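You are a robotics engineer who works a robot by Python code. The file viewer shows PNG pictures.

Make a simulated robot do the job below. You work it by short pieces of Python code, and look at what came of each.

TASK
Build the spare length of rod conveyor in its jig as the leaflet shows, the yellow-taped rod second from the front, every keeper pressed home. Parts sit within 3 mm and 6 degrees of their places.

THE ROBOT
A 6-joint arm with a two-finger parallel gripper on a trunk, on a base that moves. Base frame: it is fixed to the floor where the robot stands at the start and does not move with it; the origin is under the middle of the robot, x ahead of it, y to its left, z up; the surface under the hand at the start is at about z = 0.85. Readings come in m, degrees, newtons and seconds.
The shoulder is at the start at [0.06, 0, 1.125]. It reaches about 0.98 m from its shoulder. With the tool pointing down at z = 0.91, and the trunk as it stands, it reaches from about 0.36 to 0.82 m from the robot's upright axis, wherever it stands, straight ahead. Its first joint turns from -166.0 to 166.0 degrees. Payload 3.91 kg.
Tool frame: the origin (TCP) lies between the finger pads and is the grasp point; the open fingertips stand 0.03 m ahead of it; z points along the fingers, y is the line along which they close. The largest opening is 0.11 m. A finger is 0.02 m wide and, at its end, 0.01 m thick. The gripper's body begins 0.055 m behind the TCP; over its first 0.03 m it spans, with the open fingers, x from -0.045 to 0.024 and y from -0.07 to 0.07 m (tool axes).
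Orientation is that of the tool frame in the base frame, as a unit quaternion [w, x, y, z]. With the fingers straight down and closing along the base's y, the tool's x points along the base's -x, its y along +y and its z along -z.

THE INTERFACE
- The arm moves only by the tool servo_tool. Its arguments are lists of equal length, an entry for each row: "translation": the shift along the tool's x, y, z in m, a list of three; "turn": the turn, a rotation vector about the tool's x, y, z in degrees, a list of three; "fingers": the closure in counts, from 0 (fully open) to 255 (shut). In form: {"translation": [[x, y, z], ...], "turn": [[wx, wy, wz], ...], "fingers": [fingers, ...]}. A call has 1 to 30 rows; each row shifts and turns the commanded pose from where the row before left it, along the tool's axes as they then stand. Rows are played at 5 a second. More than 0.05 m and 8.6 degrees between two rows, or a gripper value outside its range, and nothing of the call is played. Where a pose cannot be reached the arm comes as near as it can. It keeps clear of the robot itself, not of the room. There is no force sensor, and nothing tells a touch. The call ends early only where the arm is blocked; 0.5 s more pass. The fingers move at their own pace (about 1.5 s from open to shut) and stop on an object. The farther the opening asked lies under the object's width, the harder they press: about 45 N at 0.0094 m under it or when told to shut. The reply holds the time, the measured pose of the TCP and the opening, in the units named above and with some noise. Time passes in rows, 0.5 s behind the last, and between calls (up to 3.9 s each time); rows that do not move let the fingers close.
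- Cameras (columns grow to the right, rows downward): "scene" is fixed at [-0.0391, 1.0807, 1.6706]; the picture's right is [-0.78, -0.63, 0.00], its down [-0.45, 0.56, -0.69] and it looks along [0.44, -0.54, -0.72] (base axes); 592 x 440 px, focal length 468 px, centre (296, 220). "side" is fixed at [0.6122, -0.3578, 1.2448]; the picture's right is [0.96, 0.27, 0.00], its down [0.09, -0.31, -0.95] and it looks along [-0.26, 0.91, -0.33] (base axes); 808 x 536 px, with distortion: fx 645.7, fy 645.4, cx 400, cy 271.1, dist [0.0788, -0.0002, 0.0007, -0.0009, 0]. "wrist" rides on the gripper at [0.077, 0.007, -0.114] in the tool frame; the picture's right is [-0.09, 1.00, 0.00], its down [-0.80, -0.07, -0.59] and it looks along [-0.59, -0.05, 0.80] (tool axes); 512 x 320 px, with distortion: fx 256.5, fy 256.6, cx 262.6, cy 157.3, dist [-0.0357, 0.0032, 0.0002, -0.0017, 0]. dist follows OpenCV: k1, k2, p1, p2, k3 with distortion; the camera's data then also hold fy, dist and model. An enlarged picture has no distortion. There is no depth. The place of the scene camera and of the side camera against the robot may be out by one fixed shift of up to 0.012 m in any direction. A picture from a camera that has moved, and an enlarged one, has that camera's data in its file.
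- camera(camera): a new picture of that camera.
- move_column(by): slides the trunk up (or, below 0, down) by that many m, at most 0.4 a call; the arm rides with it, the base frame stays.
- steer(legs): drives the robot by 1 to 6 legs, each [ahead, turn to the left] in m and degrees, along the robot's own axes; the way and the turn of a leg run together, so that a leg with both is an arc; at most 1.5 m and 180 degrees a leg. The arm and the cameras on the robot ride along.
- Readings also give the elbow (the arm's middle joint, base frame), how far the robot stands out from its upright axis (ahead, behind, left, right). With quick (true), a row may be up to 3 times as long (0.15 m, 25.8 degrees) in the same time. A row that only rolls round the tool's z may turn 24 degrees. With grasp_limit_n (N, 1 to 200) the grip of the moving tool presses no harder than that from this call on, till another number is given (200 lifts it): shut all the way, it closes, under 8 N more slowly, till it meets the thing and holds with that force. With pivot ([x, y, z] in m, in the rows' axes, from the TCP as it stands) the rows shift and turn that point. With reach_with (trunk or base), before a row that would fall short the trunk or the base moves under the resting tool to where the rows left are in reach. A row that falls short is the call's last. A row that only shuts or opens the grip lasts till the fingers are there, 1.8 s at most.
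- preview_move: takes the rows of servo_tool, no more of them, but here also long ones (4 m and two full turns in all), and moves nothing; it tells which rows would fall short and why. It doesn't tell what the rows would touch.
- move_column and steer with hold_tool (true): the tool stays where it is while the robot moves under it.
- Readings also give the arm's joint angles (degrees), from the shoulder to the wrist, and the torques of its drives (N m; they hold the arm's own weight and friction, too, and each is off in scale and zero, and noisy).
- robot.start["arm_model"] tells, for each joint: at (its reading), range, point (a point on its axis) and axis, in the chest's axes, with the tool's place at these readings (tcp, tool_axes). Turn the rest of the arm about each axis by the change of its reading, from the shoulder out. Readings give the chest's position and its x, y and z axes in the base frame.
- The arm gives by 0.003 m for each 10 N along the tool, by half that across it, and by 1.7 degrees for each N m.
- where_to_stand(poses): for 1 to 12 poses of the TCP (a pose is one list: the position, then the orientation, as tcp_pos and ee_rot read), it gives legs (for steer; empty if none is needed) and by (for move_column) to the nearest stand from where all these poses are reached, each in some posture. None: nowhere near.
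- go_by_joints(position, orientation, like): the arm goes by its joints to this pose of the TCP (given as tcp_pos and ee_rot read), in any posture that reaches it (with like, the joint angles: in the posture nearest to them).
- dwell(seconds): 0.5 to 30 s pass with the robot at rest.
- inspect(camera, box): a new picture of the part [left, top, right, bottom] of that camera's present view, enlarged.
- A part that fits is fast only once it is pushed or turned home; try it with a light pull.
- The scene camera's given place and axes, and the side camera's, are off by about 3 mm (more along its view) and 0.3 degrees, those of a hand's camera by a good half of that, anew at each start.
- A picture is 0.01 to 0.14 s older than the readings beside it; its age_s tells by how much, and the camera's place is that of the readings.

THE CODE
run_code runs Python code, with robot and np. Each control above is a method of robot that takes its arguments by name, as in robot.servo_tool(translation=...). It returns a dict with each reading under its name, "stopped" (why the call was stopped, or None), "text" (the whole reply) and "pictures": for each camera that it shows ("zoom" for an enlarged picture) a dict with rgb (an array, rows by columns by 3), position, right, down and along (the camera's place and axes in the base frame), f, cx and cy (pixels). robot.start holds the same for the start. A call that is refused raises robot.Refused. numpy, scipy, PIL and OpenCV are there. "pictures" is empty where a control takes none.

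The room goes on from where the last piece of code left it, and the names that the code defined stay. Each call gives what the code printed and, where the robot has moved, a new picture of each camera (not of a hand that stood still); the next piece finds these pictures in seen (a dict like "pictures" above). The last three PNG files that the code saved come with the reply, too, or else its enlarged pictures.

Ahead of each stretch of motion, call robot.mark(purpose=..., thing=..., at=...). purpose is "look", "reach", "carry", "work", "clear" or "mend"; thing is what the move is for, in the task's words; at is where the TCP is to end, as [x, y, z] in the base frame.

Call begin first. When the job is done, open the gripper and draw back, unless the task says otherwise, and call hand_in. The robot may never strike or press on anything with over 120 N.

Request:
begin()

```text
The code runs in /workdir/runs/start0.
clock: 0.0
tcp_pos: [0.4058, 0.0651, 1.1677]
ee_rot: [0.0, 0.0, 1.0, 0.0]
finger_gap: 0.1098
joint angles: [-10.6, -3.5, 0.0, 123.9, 0.0, 59.5, 10.6]
joint torques: [-0.36, -9.98, -0.01, -5.74, 0.07, 0.05, 0.08]
elbow: [0.0741, -0.0, 1.5309]
trunk travel left (down, up): [-0.55, 0.06]
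robot x, y, heading: [-0.0009, -0.0039, 0.2]
stands out: [0.455, 0.26, 0.278, 0.263]
chest position: [0.0006, 0.0, 1.125]
chest axes: [[1.0, 0.0, 0.0], [0.0, 1.0, 0.0], [0.0, 0.0, 1.0]]
at 0 s; pictures: scene, wrist, side
```

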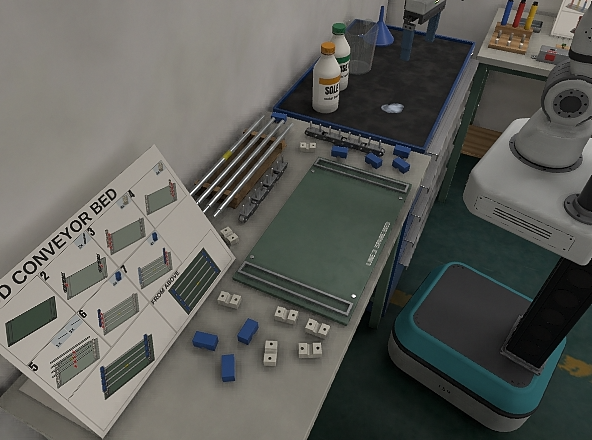

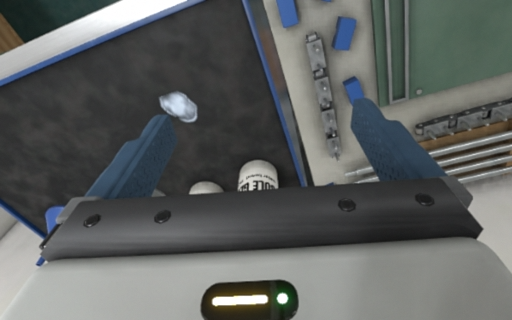

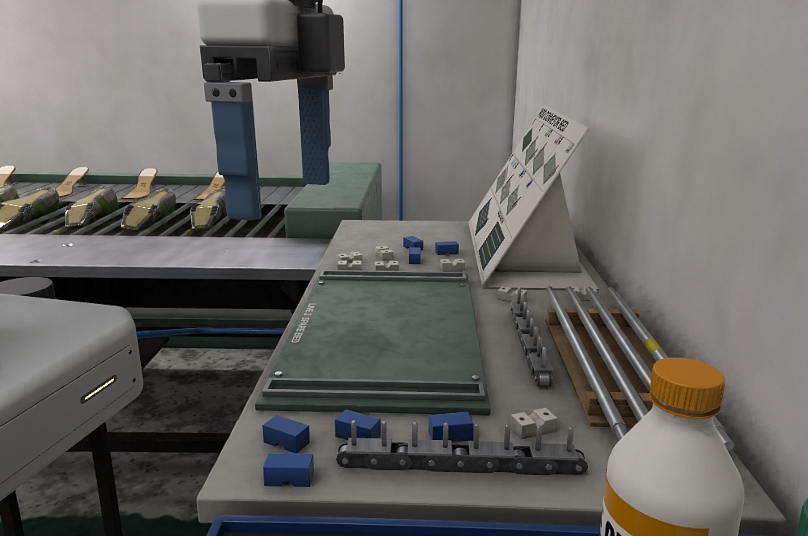

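```python
from PIL import Image
import numpy as np
print(robot.start.keys())
print(robot.start['arm_model'])
def save(p,name,scale=1):
    im=Image.fromarray(np.asarray(p['rgb']).astype(np.uint8))
    if scale!=1: im=im.resize((int(im.width*scale),int(im.height*scale)),Image.LANCZOS)
    im.save(name)
r=robot.inspect(camera='scene',box=[0,140,240,440])
print(r['text'])
z=r['pictures']['zoom']; print({k:v for k,v in z.items() if k!='rgb'}, z['rgb'].shape)
save(z,'leaf.png')
```

```text
dict_keys(['stopped', 'text', 'clock', 'tcp_pos', 'ee_rot', 'finger_gap', 'joint angles', 'joint torques', 'elbow', 'trunk travel left (down, up)', 'robot x, y, heading', 'stands out', 'chest position', 'chest axes', 'pictures', 'arm_model'])
{'at': [-10.6, -3.46, 0.0, 123.92, 0.0, 59.55, 10.6], 'range': [[-164.0, 164.0], [-84.0, 118.0], [0.0, 0.0], [2.0, 147.0], [-164.0, 164.0], [-115.0, 115.0], [-172.0, 172.0]], 'point': [[0.06, 0.0, -0.1598], [0.0599, 0.0, 0.0002], [0.0528, -0.0014, 0.1199], [0.0733, 0.0024, 0.4017], [0.1924, 0.0247, 0.3743], [0.4056, 0.0646, 0.2468], [0.4056, 0.0646, 0.1768]], 'axis': [[0.0, 0.0, -1.0], [-0.1839, 0.9829, 0.0], [0.0, 0.0, 0.0], [-0.1839, 0.9829, 0.0], [0.8473, 0.1585, -0.5068], [-0.1839, 0.9829, 0.0], [0.0, 0.0, -1.0]], 'slides': [False, False, False, False, False, False, False], 'tcp': [0.4056, 0.0646, 0.0418], 'tool_axes': [[-1.0, 0.0, 0.0], [0.0, 1.0, 0.0], [0.0, 0.0, -1.0]]}
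1.47 times; it has an f, cx and cy of its own
{'position': array([-0.0391,  1.0807,  1.6706]), 'right': array([-0.7782, -0.628 ,  0.    ]), 'down': array([-0.452 ,  0.5601, -0.6943]), 'along': array([ 0.436 , -0.5403, -0.7197]), 'f': 687.0, 'cx': 434.1, 'cy': 117.3, 'age_s': 0.073} (440, 592, 3)
at 0 s; pictures: leaf.png
```

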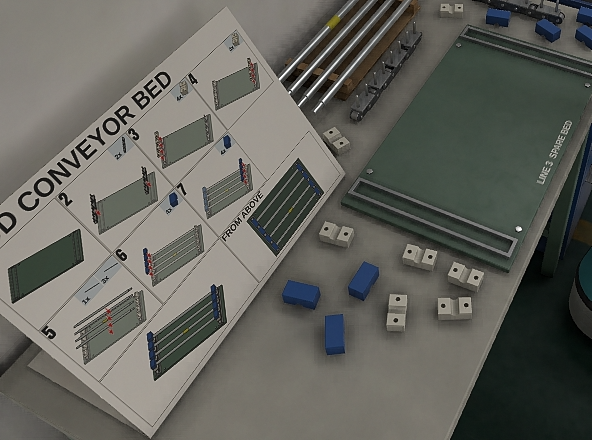

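```python
def zoom(cam,box,name=None,scale=1):
    r=robot.inspect(camera=cam,box=list(box)); z=r['pictures']['zoom']
    if name: save(z,name,scale)
    return z
zoom('scene',[30,230,130,304],'a.png',2)
zoom('scene',[90,165,190,239],'b.png',2)
zoom('scene',[130,235,235,313],'c.png',2)
```

```text
at 0 s; pictures: a.png, b.png, c.png
```

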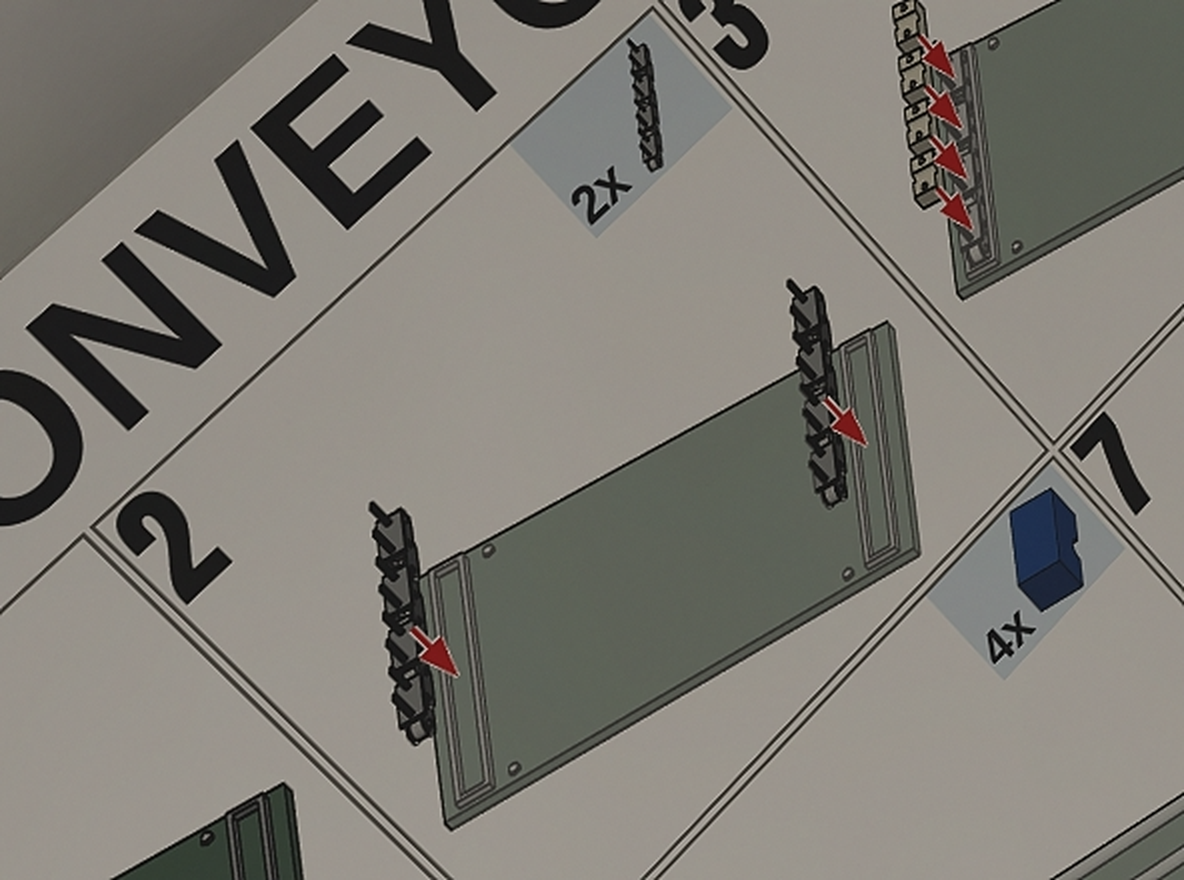

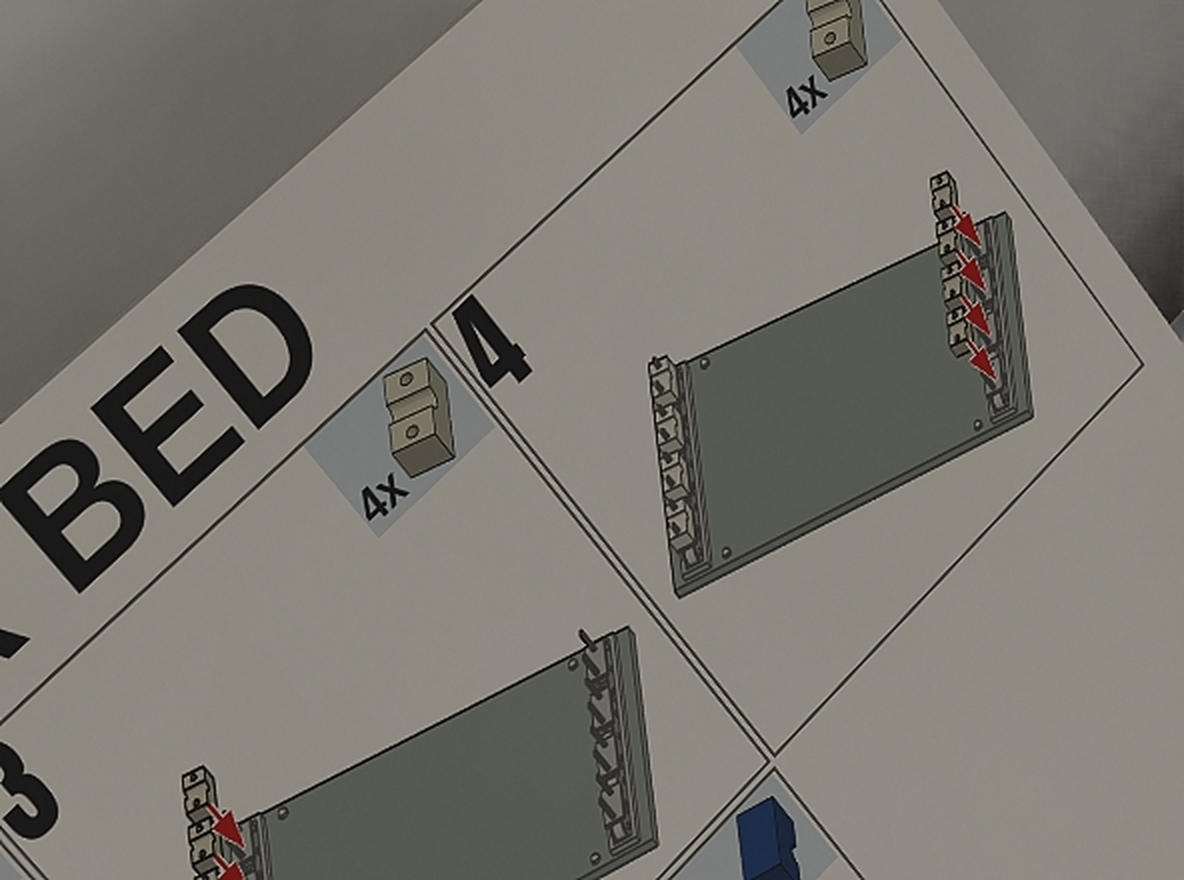

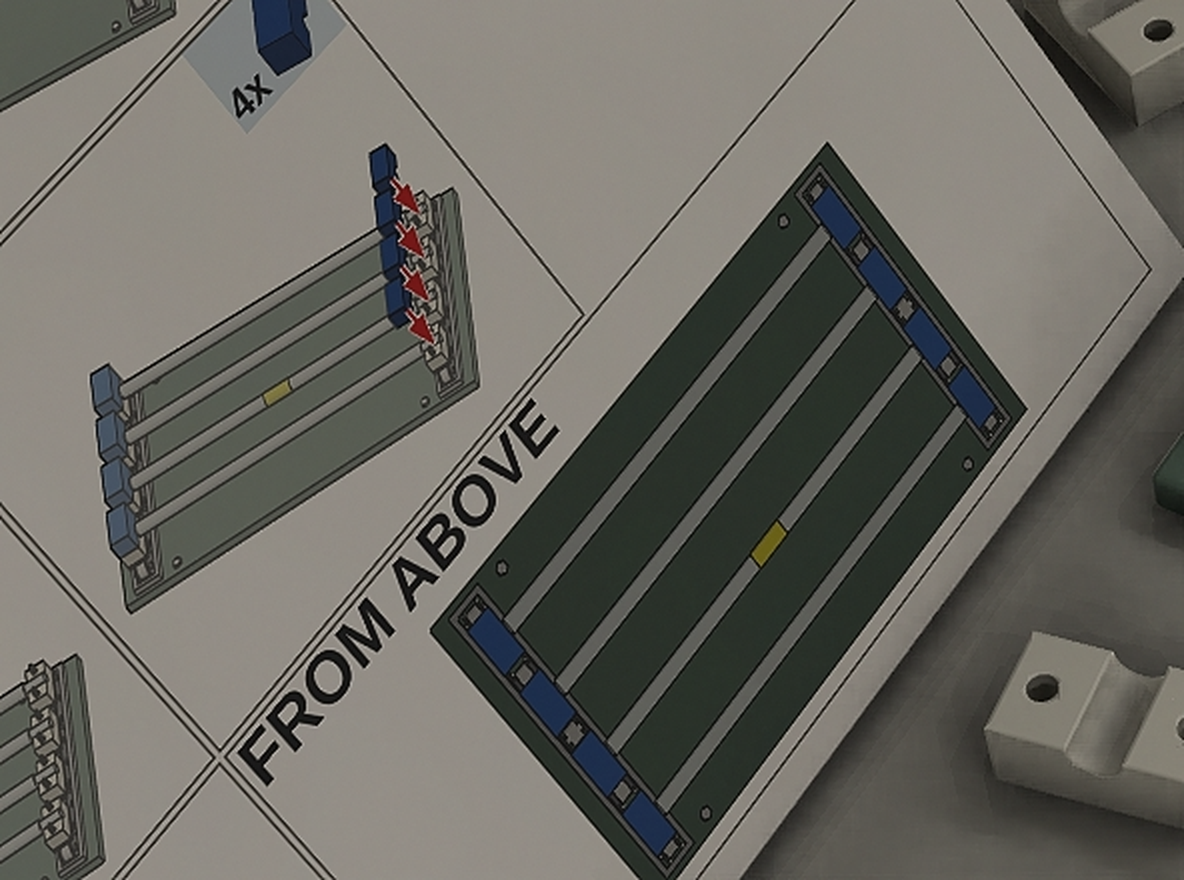

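```python
zoom('scene',[20,305,130,387],'a.png',2)
zoom('scene',[75,270,175,344],'b.png',2)
zoom('scene',[75,325,185,407],'c.png',2)
```

```text
at 0 s; pictures: a.png, b.png, c.png
```

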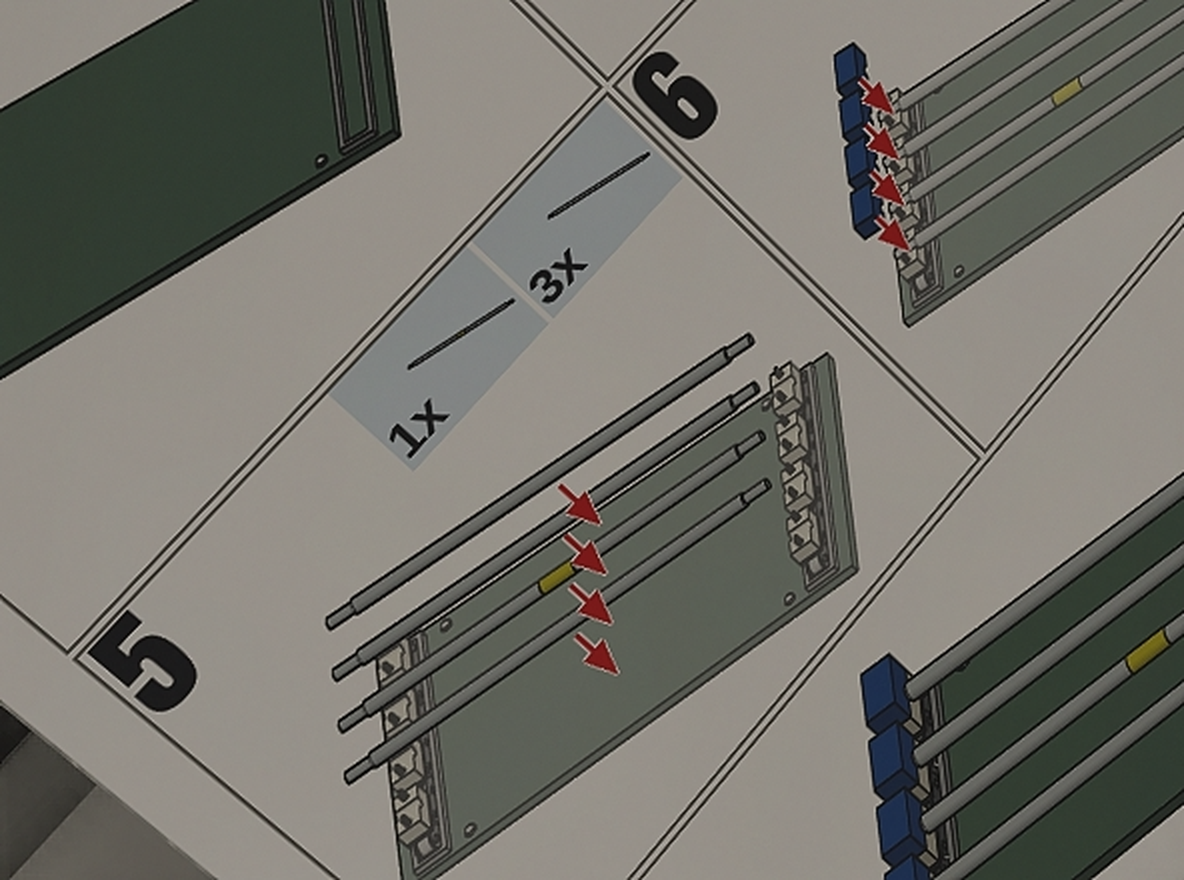

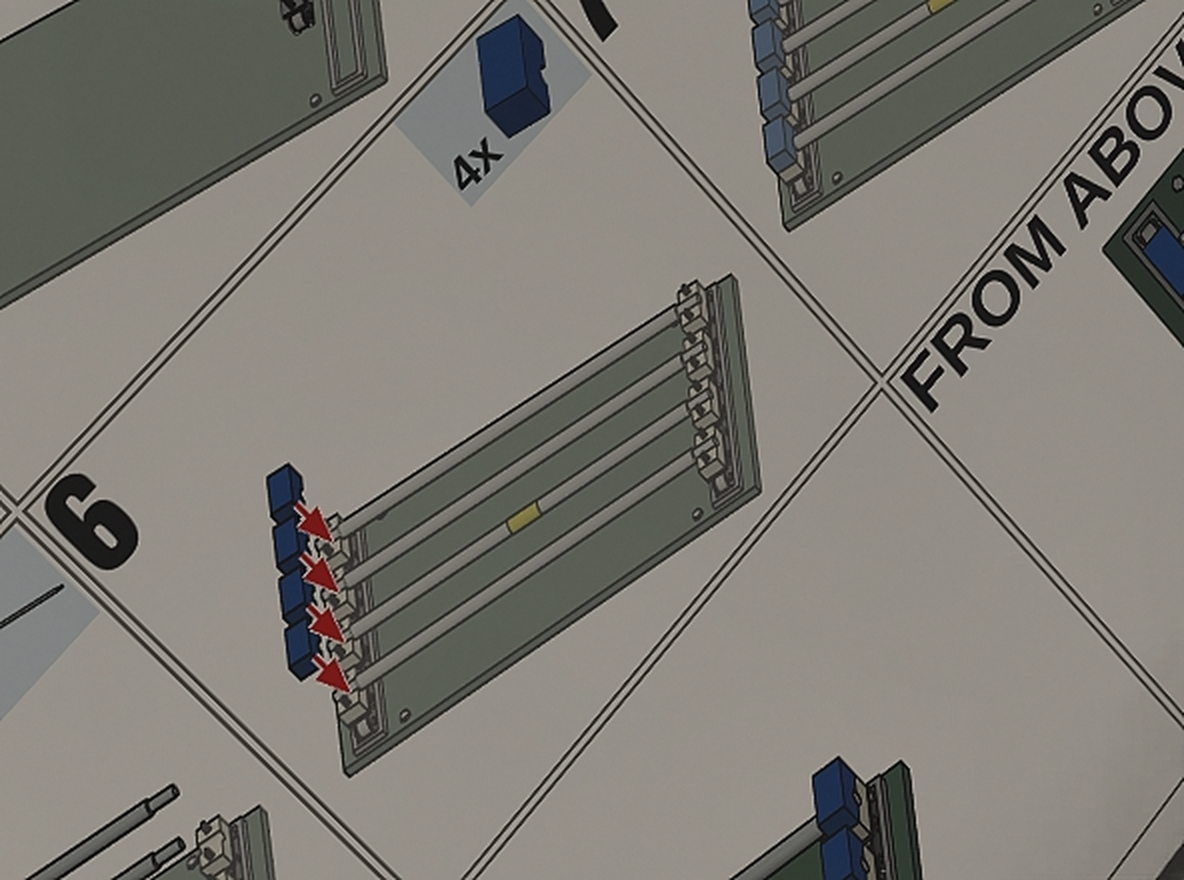

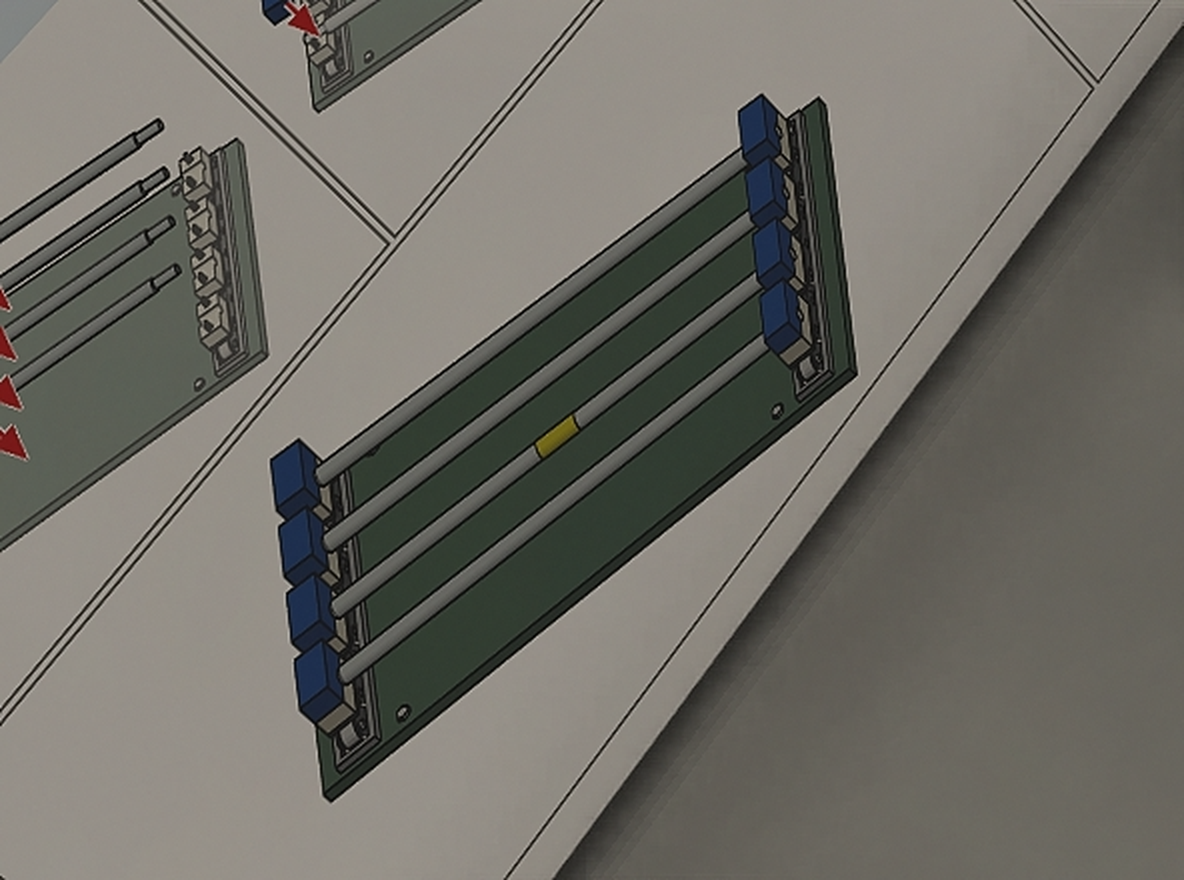

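```python
zoom('side',[240,360,440,500],'a.png',1.5)
zoom('side',[420,360,620,500],'b.png',1.5)
zoom('side',[480,260,700,420],'c.png',1.5)
```

```text
at 0 s; pictures: a.png, b.png, c.png
```

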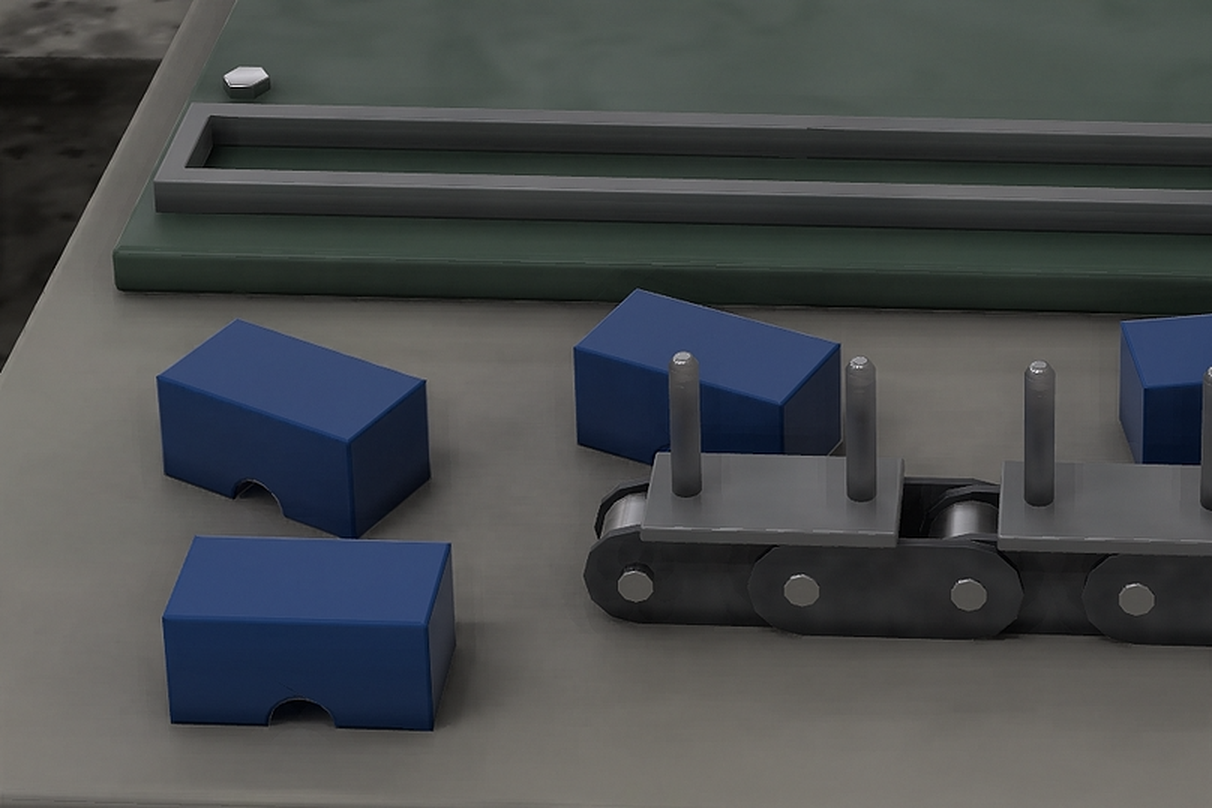

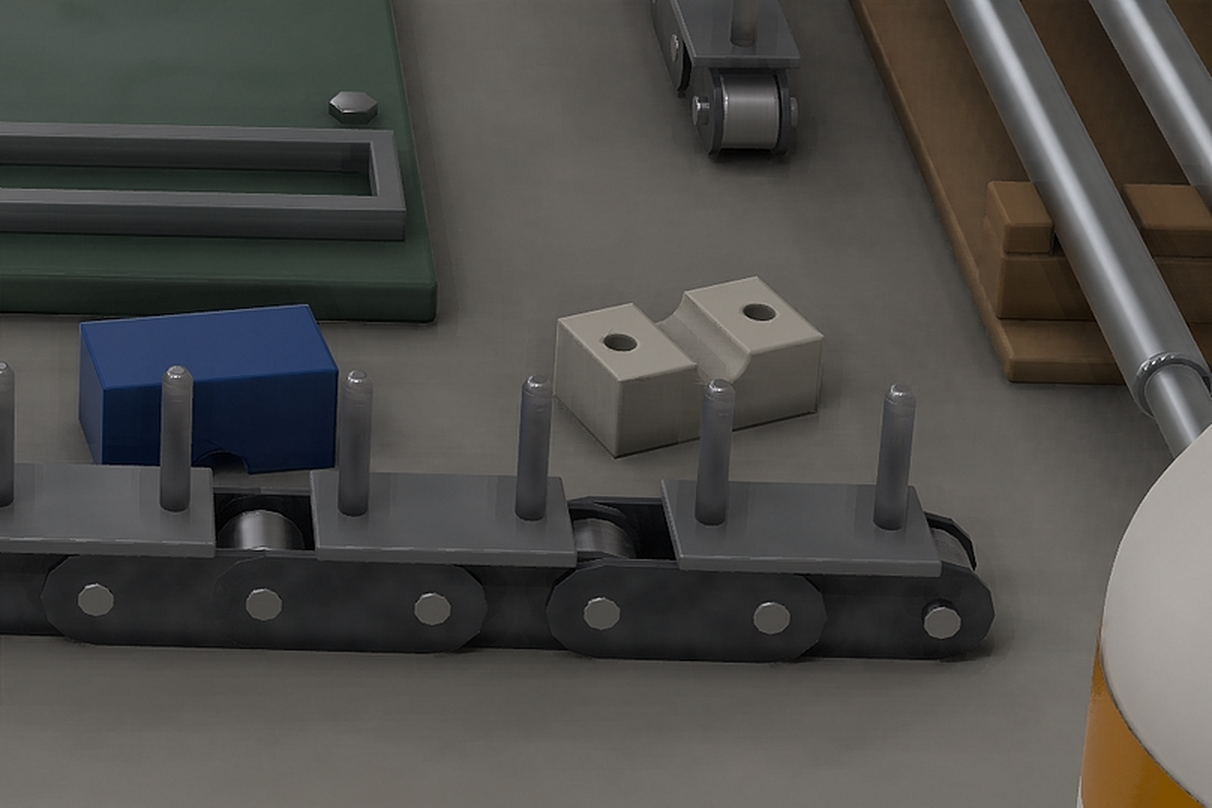

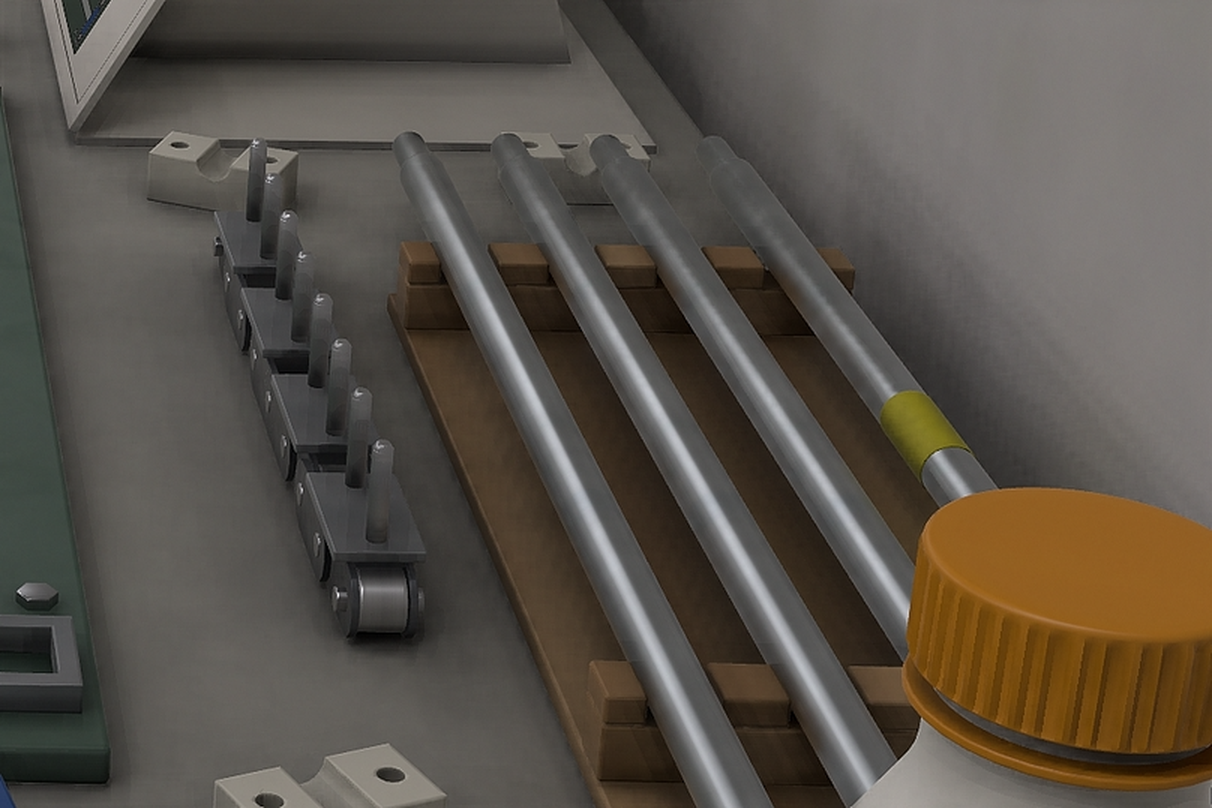

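```python
for c,p in robot.start['pictures'].items(): print(c,{k:v for k,v in p.items() if k!='rgb'})
zoom('scene',[180,275,350,401],'a.png',2)
zoom('scene',[285,110,425,214],'b.png',2)
zoom('scene',[175,105,325,260],'c.png',2)
```

```text
scene {'position': array([-0.0391,  1.0807,  1.6706]), 'right': array([-0.7782, -0.628 ,  0.    ]), 'down': array([-0.452 ,  0.5601, -0.6943]), 'along': array([ 0.436 , -0.5403, -0.7197]), 'f': 468.4, 'cx': 296.0, 'cy': 220.0, 'age_s': 0.073}
wrist {'position': array([0.3285, 0.0704, 1.2794]), 'right': array([8.710e-02, 9.962e-01, 8.000e-04]), 'down': array([ 0.801 , -0.0705,  0.5944]), 'along': array([ 0.5922, -0.0511, -0.8042]), 'f': 256.5, 'cx': 262.6, 'cy': 157.3, 'fy': 256.6, 'dist': array([-0.0357,  0.0032,  0.0002, -0.0017,  0.    ]), 'model': 'radial', 'age_s': 0.037}
side {'position': array([ 0.6122, -0.3578,  1.2448]), 'right': array([0.9627, 0.2706, 0.    ]), 'down': array([ 0.0883, -0.3141, -0.9453]), 'along': array([-0.2558,  0.91  , -0.3262]), 'f': 645.7, 'cx': 400.0, 'cy': 271.1, 'fy': 645.4, 'dist': array([ 0.0788, -0.0002,  0.0007, -0.0009,  0.    ]), 'model': 'radial', 'age_s': 0.043}
at 0 s; pictures: a.png, b.png, c.png
```

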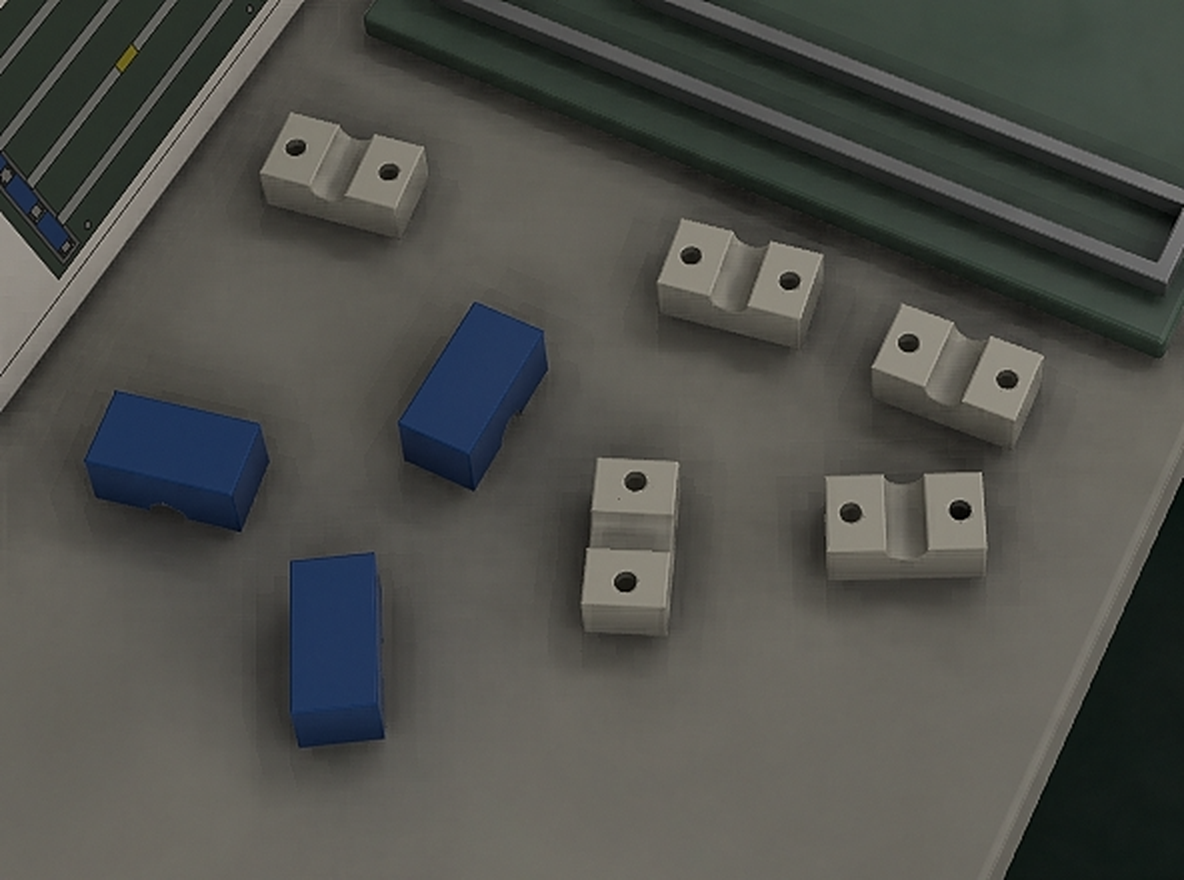

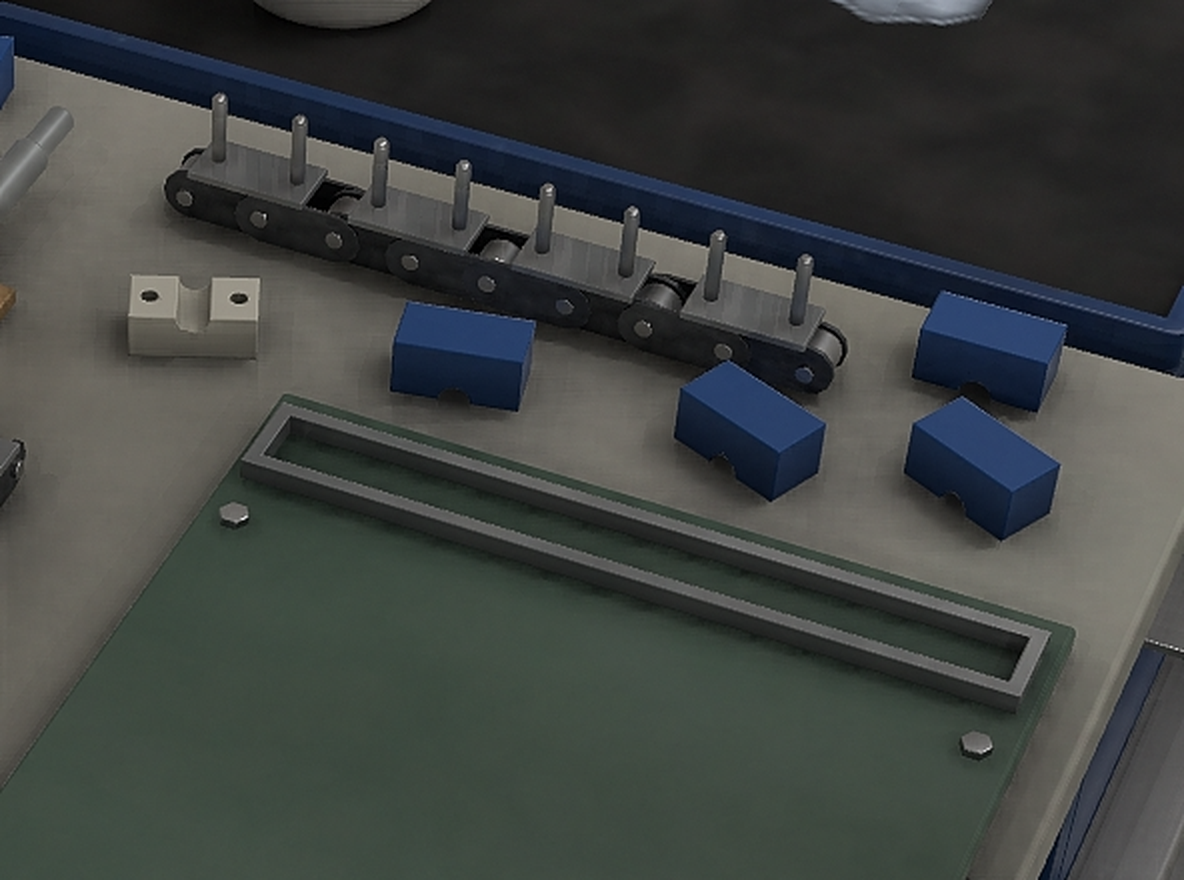

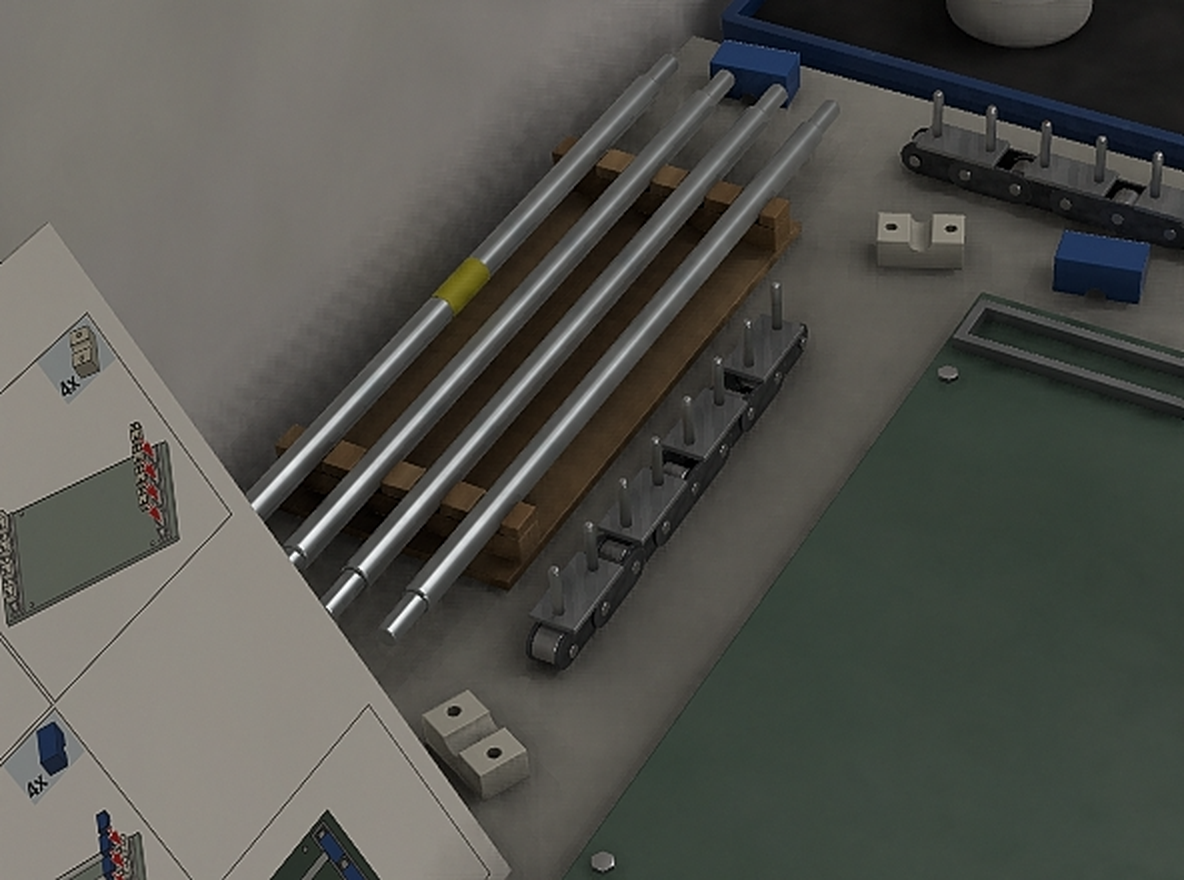

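```python
import cv2
from scipy.spatial.transform import Rotation as Rot
from scipy.optimize import least_squares
np.set_printoptions(precision=4,suppress=True,linewidth=150)
def camR(p):
    R=np.array([p['right'],p['down'],p['along']],float).T
    U,S,Vt=np.linalg.svd(R); return U@Vt
def ray(p,uv):
    fx=p['f']; fy=p.get('fy',fx)
    if p.get('dist') is not None:
        K=np.array([[fx,0,p['cx']],[0,fy,p['cy']],[0,0,1.]])
        n=cv2.undistortPoints(np.array([[uv]],float),K,np.array(p['dist'],float))[0,0]
    else: n=[(uv[0]-p['cx'])/fx,(uv[1]-p['cy'])/fy]
    d=camR(p)@np.array([n[0],n[1],1.]); return np.array(p['position'],float),d/np.linalg.norm(d)
def proj(p,X):
    X=np.atleast_2d(X); c=(X-np.array(p['position']))@camR(p)
    fx=p['f']; fy=p.get('fy',fx)
    x=c[:,0]/c[:,2]; y=c[:,1]/c[:,2]
    if p.get('dist') is not None:
        k1,k2,p1,p2,k3=p['dist']; r2=x*x+y*y; q=1+k1*r2+k2*r2*r2+k3*r2**3
        x,y=x*q+2*p1*x*y+p2*(r2+2*x*x), y*q+p1*(r2+2*y*y)+2*p2*x*y
    return np.stack([fx*x+p['cx'],fy*y+p['cy']],1)
def onz(p,uv,z):
    o,d=ray(p,uv); return o+d*(z-o[2])/d[2]
def tri(rs):
    A=np.zeros((3,3)); b=np.zeros(3)
    for o,d in rs:
        M=np.eye(3)-np.outer(d,d); A+=M; b+=M@o
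    X=np.linalg.solve(A,b)
    return X,[np.linalg.norm(np.cross(X-o,d)) for o,d in rs]
S0=robot.start['pictures']
for nm,uv in dict(a=(233,276),b=(346,322),c=(411,186),d=(318,157)).items(): print(nm,onz(S0['scene'],uv,0.86))
for nm,uv in dict(a=(467,272),b=(325,272),c=(257,403),d=(490,407)).items(): print(nm,onz(S0['side'],uv,0.86))
for uv in [(311,439),(427,155),(272,112)]: print(onz(S0['scene'],uv,0.85))
for uv in [(198,500),(340,221),(780,519)]: print(onz(S0['side'],uv,0.85))
Z={}
Z['sc1']=zoom('scene',[225,245,325,319],'a.png',2)
Z['sc2']=zoom('scene',[290,270,390,344],'b.png',2)
Z['sd1']=zoom('side',[310,215,480,328],'c.png',1.5)
for k,p in Z.items(): print(k,p['f'],p['cx'],p['cy'])
```

```text
a [0.4523 0.688  0.86  ]
b [0.1978 0.6289 0.86  ]
c [0.2973 0.1904 0.86  ]
d [0.5566 0.2458 0.86  ]
a [0.4291 0.7437 0.86  ]
b [0.1806 0.6739 0.86  ]
c [0.2783 0.2269 0.86  ]
d [0.5361 0.2894 0.86  ]
[0.1179 0.8461 0.85  ]
[0.3309 0.0359 0.85  ]
[0.8115 0.1463 0.85  ]
[0.2985 0.0744 0.85  ]
[0.0628 1.0614 0.85  ]
[0.8015 0.1952 0.85  ]
sc1 2773.0 420.3 -147.0
sc2 2773.0 35.5 -295.0
sd1 3072.7 427.4 267.3
at 0 s; pictures: a.png, b.png, c.png
```

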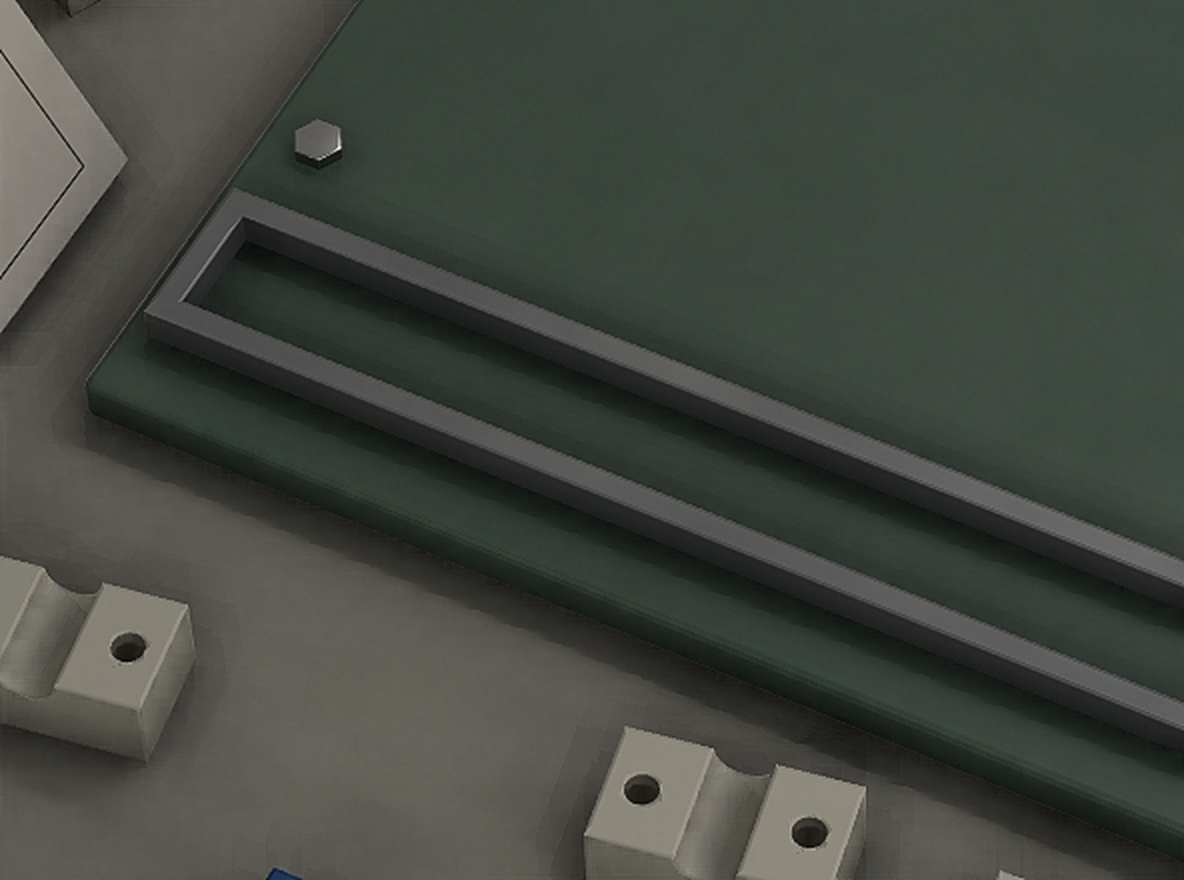

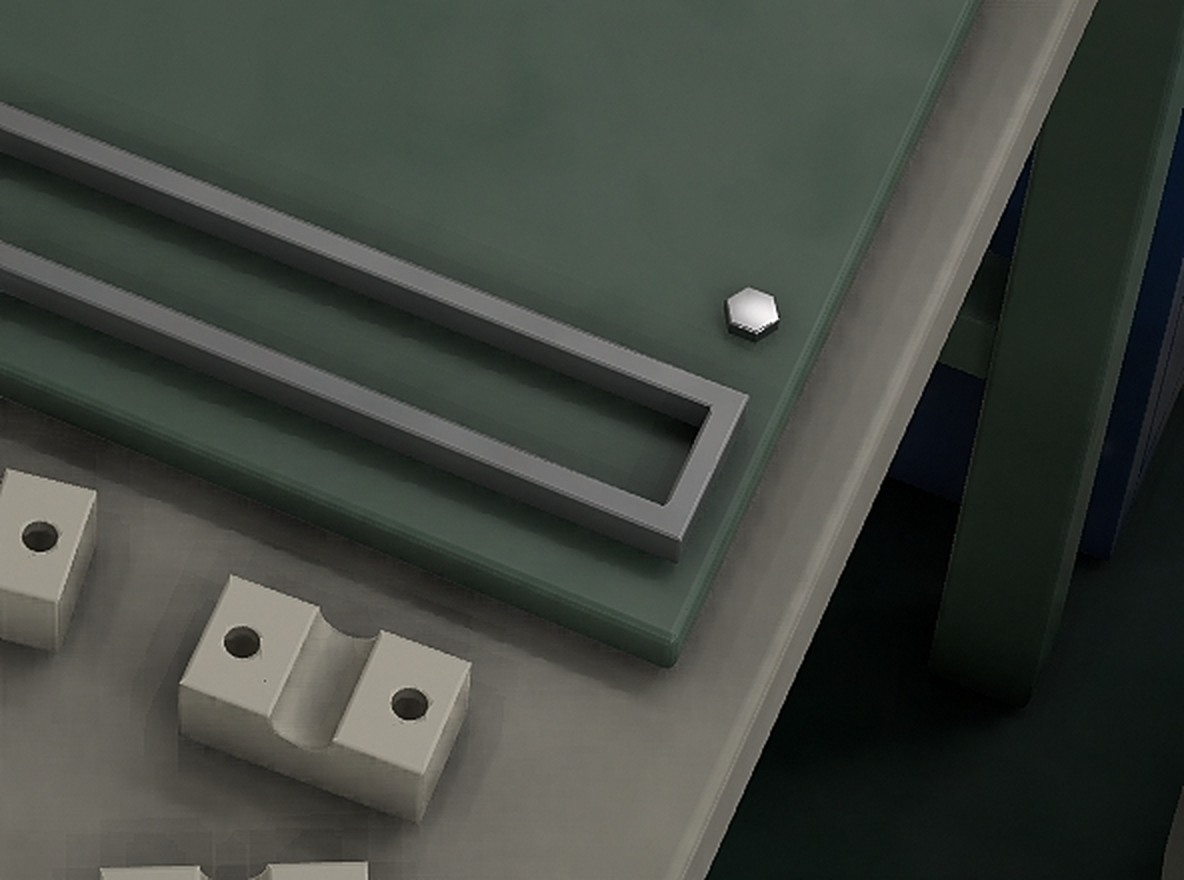

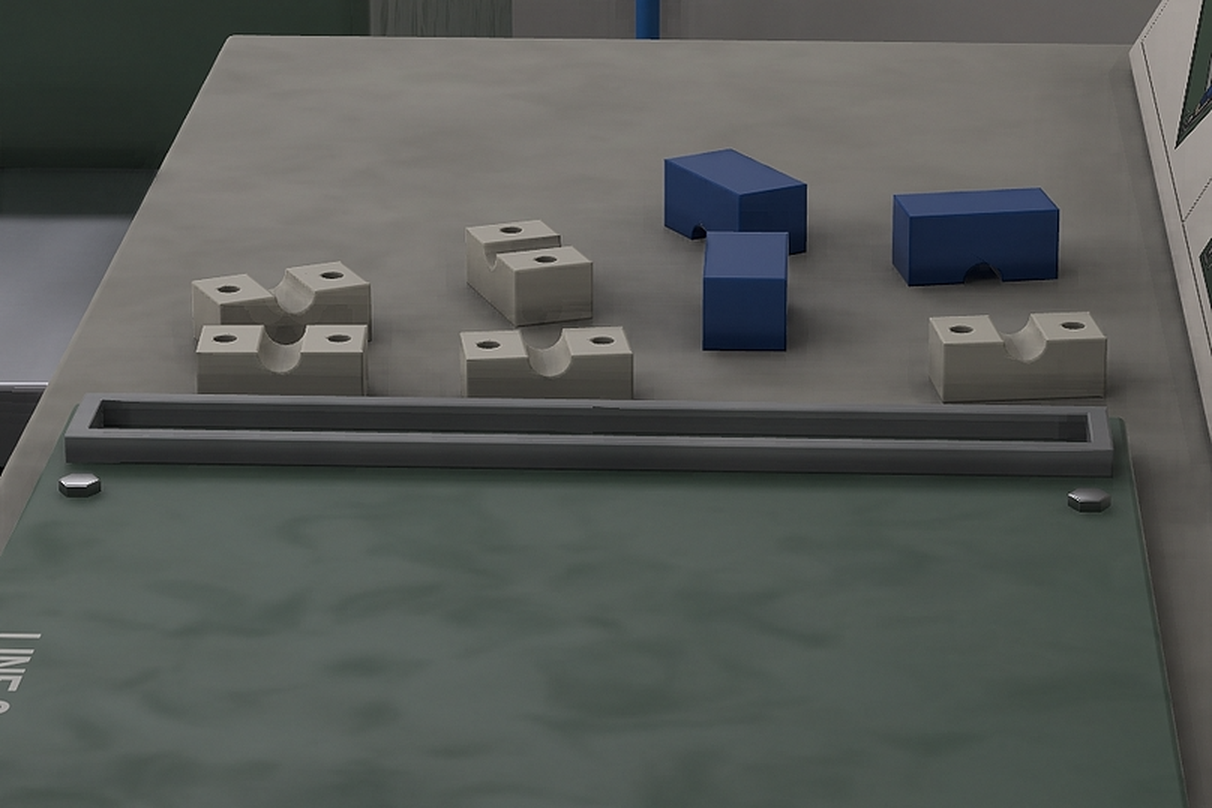

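```python
def R_(k,uv,s): return ray(Z[k],np.array(uv)/s)
pairs={'L_back_in':(('sc1',(236,188),2),('sd1',(1113,449),1.5)),
'L_back_out':(('sc1',(145,314),2),('sd1',(1106,407),1.5)),
'L_front_in':(('sc2',(749,397),2),('sd1',(65,436),1.5)),
'L_front_out':(('sc2',(681,541),2),('sd1',(88,394),1.5)),
'boltLB':(('sc1',(318,140),2),('sd1',(1089,496),1.5)),
'boltLF':(('sc2',(752,309),2),('sd1',(80,481),1.5)),
'h1':(('sc2',(408,703),2),('sd1',(224,339),1.5)),
'h2':(('sc2',(241,641),2),('sd1',(339,338),1.5)),
'h3':(('sc1',(809,832),2),('sd1',(488,345),1.5)),
'h4':(('sc1',(641,789),2),('sd1',(602,340),1.5)),
'h5':(('sc1',(128,647),2),('sd1',(960,329),1.5))}
for n,(a,b) in pairs.items(): print(n,*tri([R_(*a),R_(*b)]))
Z['sc3']=zoom('scene',[290,115,390,189],'a.png',2)
Z['sc4']=zoom('scene',[335,135,435,209],'b.png',2)
Z['sd2']=zoom('side',[245,355,445,488],'c.png',1.5)
```

```text
L_back_in [0.4451 0.6529 0.8823] [np.float64(0.0021601479017189537), np.float64(0.0021601479017190374)]
L_back_out [0.4381 0.6839 0.8818] [np.float64(0.002351054670334888), np.float64(0.0023510546703349304)]
L_front_in [0.2037 0.5959 0.8811] [np.float64(0.0011398437707236804), np.float64(0.00113984377072367)]
L_front_out [0.1968 0.6264 0.8809] [np.float64(0.0009123047063451637), np.float64(0.0009123047063452281)]
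boltLB [0.4436 0.6326 0.8778] [np.float64(0.0024786212532655017), np.float64(0.0024786212532654753)]
boltLF [0.2146 0.5781 0.8771] [np.float64(0.0011554114190685614), np.float64(0.0011554114190686856)]
h1 [0.2133 0.6785 0.8801] [np.float64(0.0017654737765780604), np.float64(0.0017654737765780896)]
h2 [0.2412 0.6865 0.8803] [np.float64(0.0017755543165183314), np.float64(0.001775554316518419)]
h3 [0.2791 0.6918 0.8803] [np.float64(0.0019384413657462232), np.float64(0.0019384413657463758)]
h4 [0.3059 0.703  0.8806] [np.float64(0.002095526402347781), np.float64(0.002095526402347724)]
h5 [0.3912 0.7366 0.8809] [np.float64(0.0025552868438035716), np.float64(0.0025552868438035318)]
at 0 s; pictures: a.png, b.png, c.png
```

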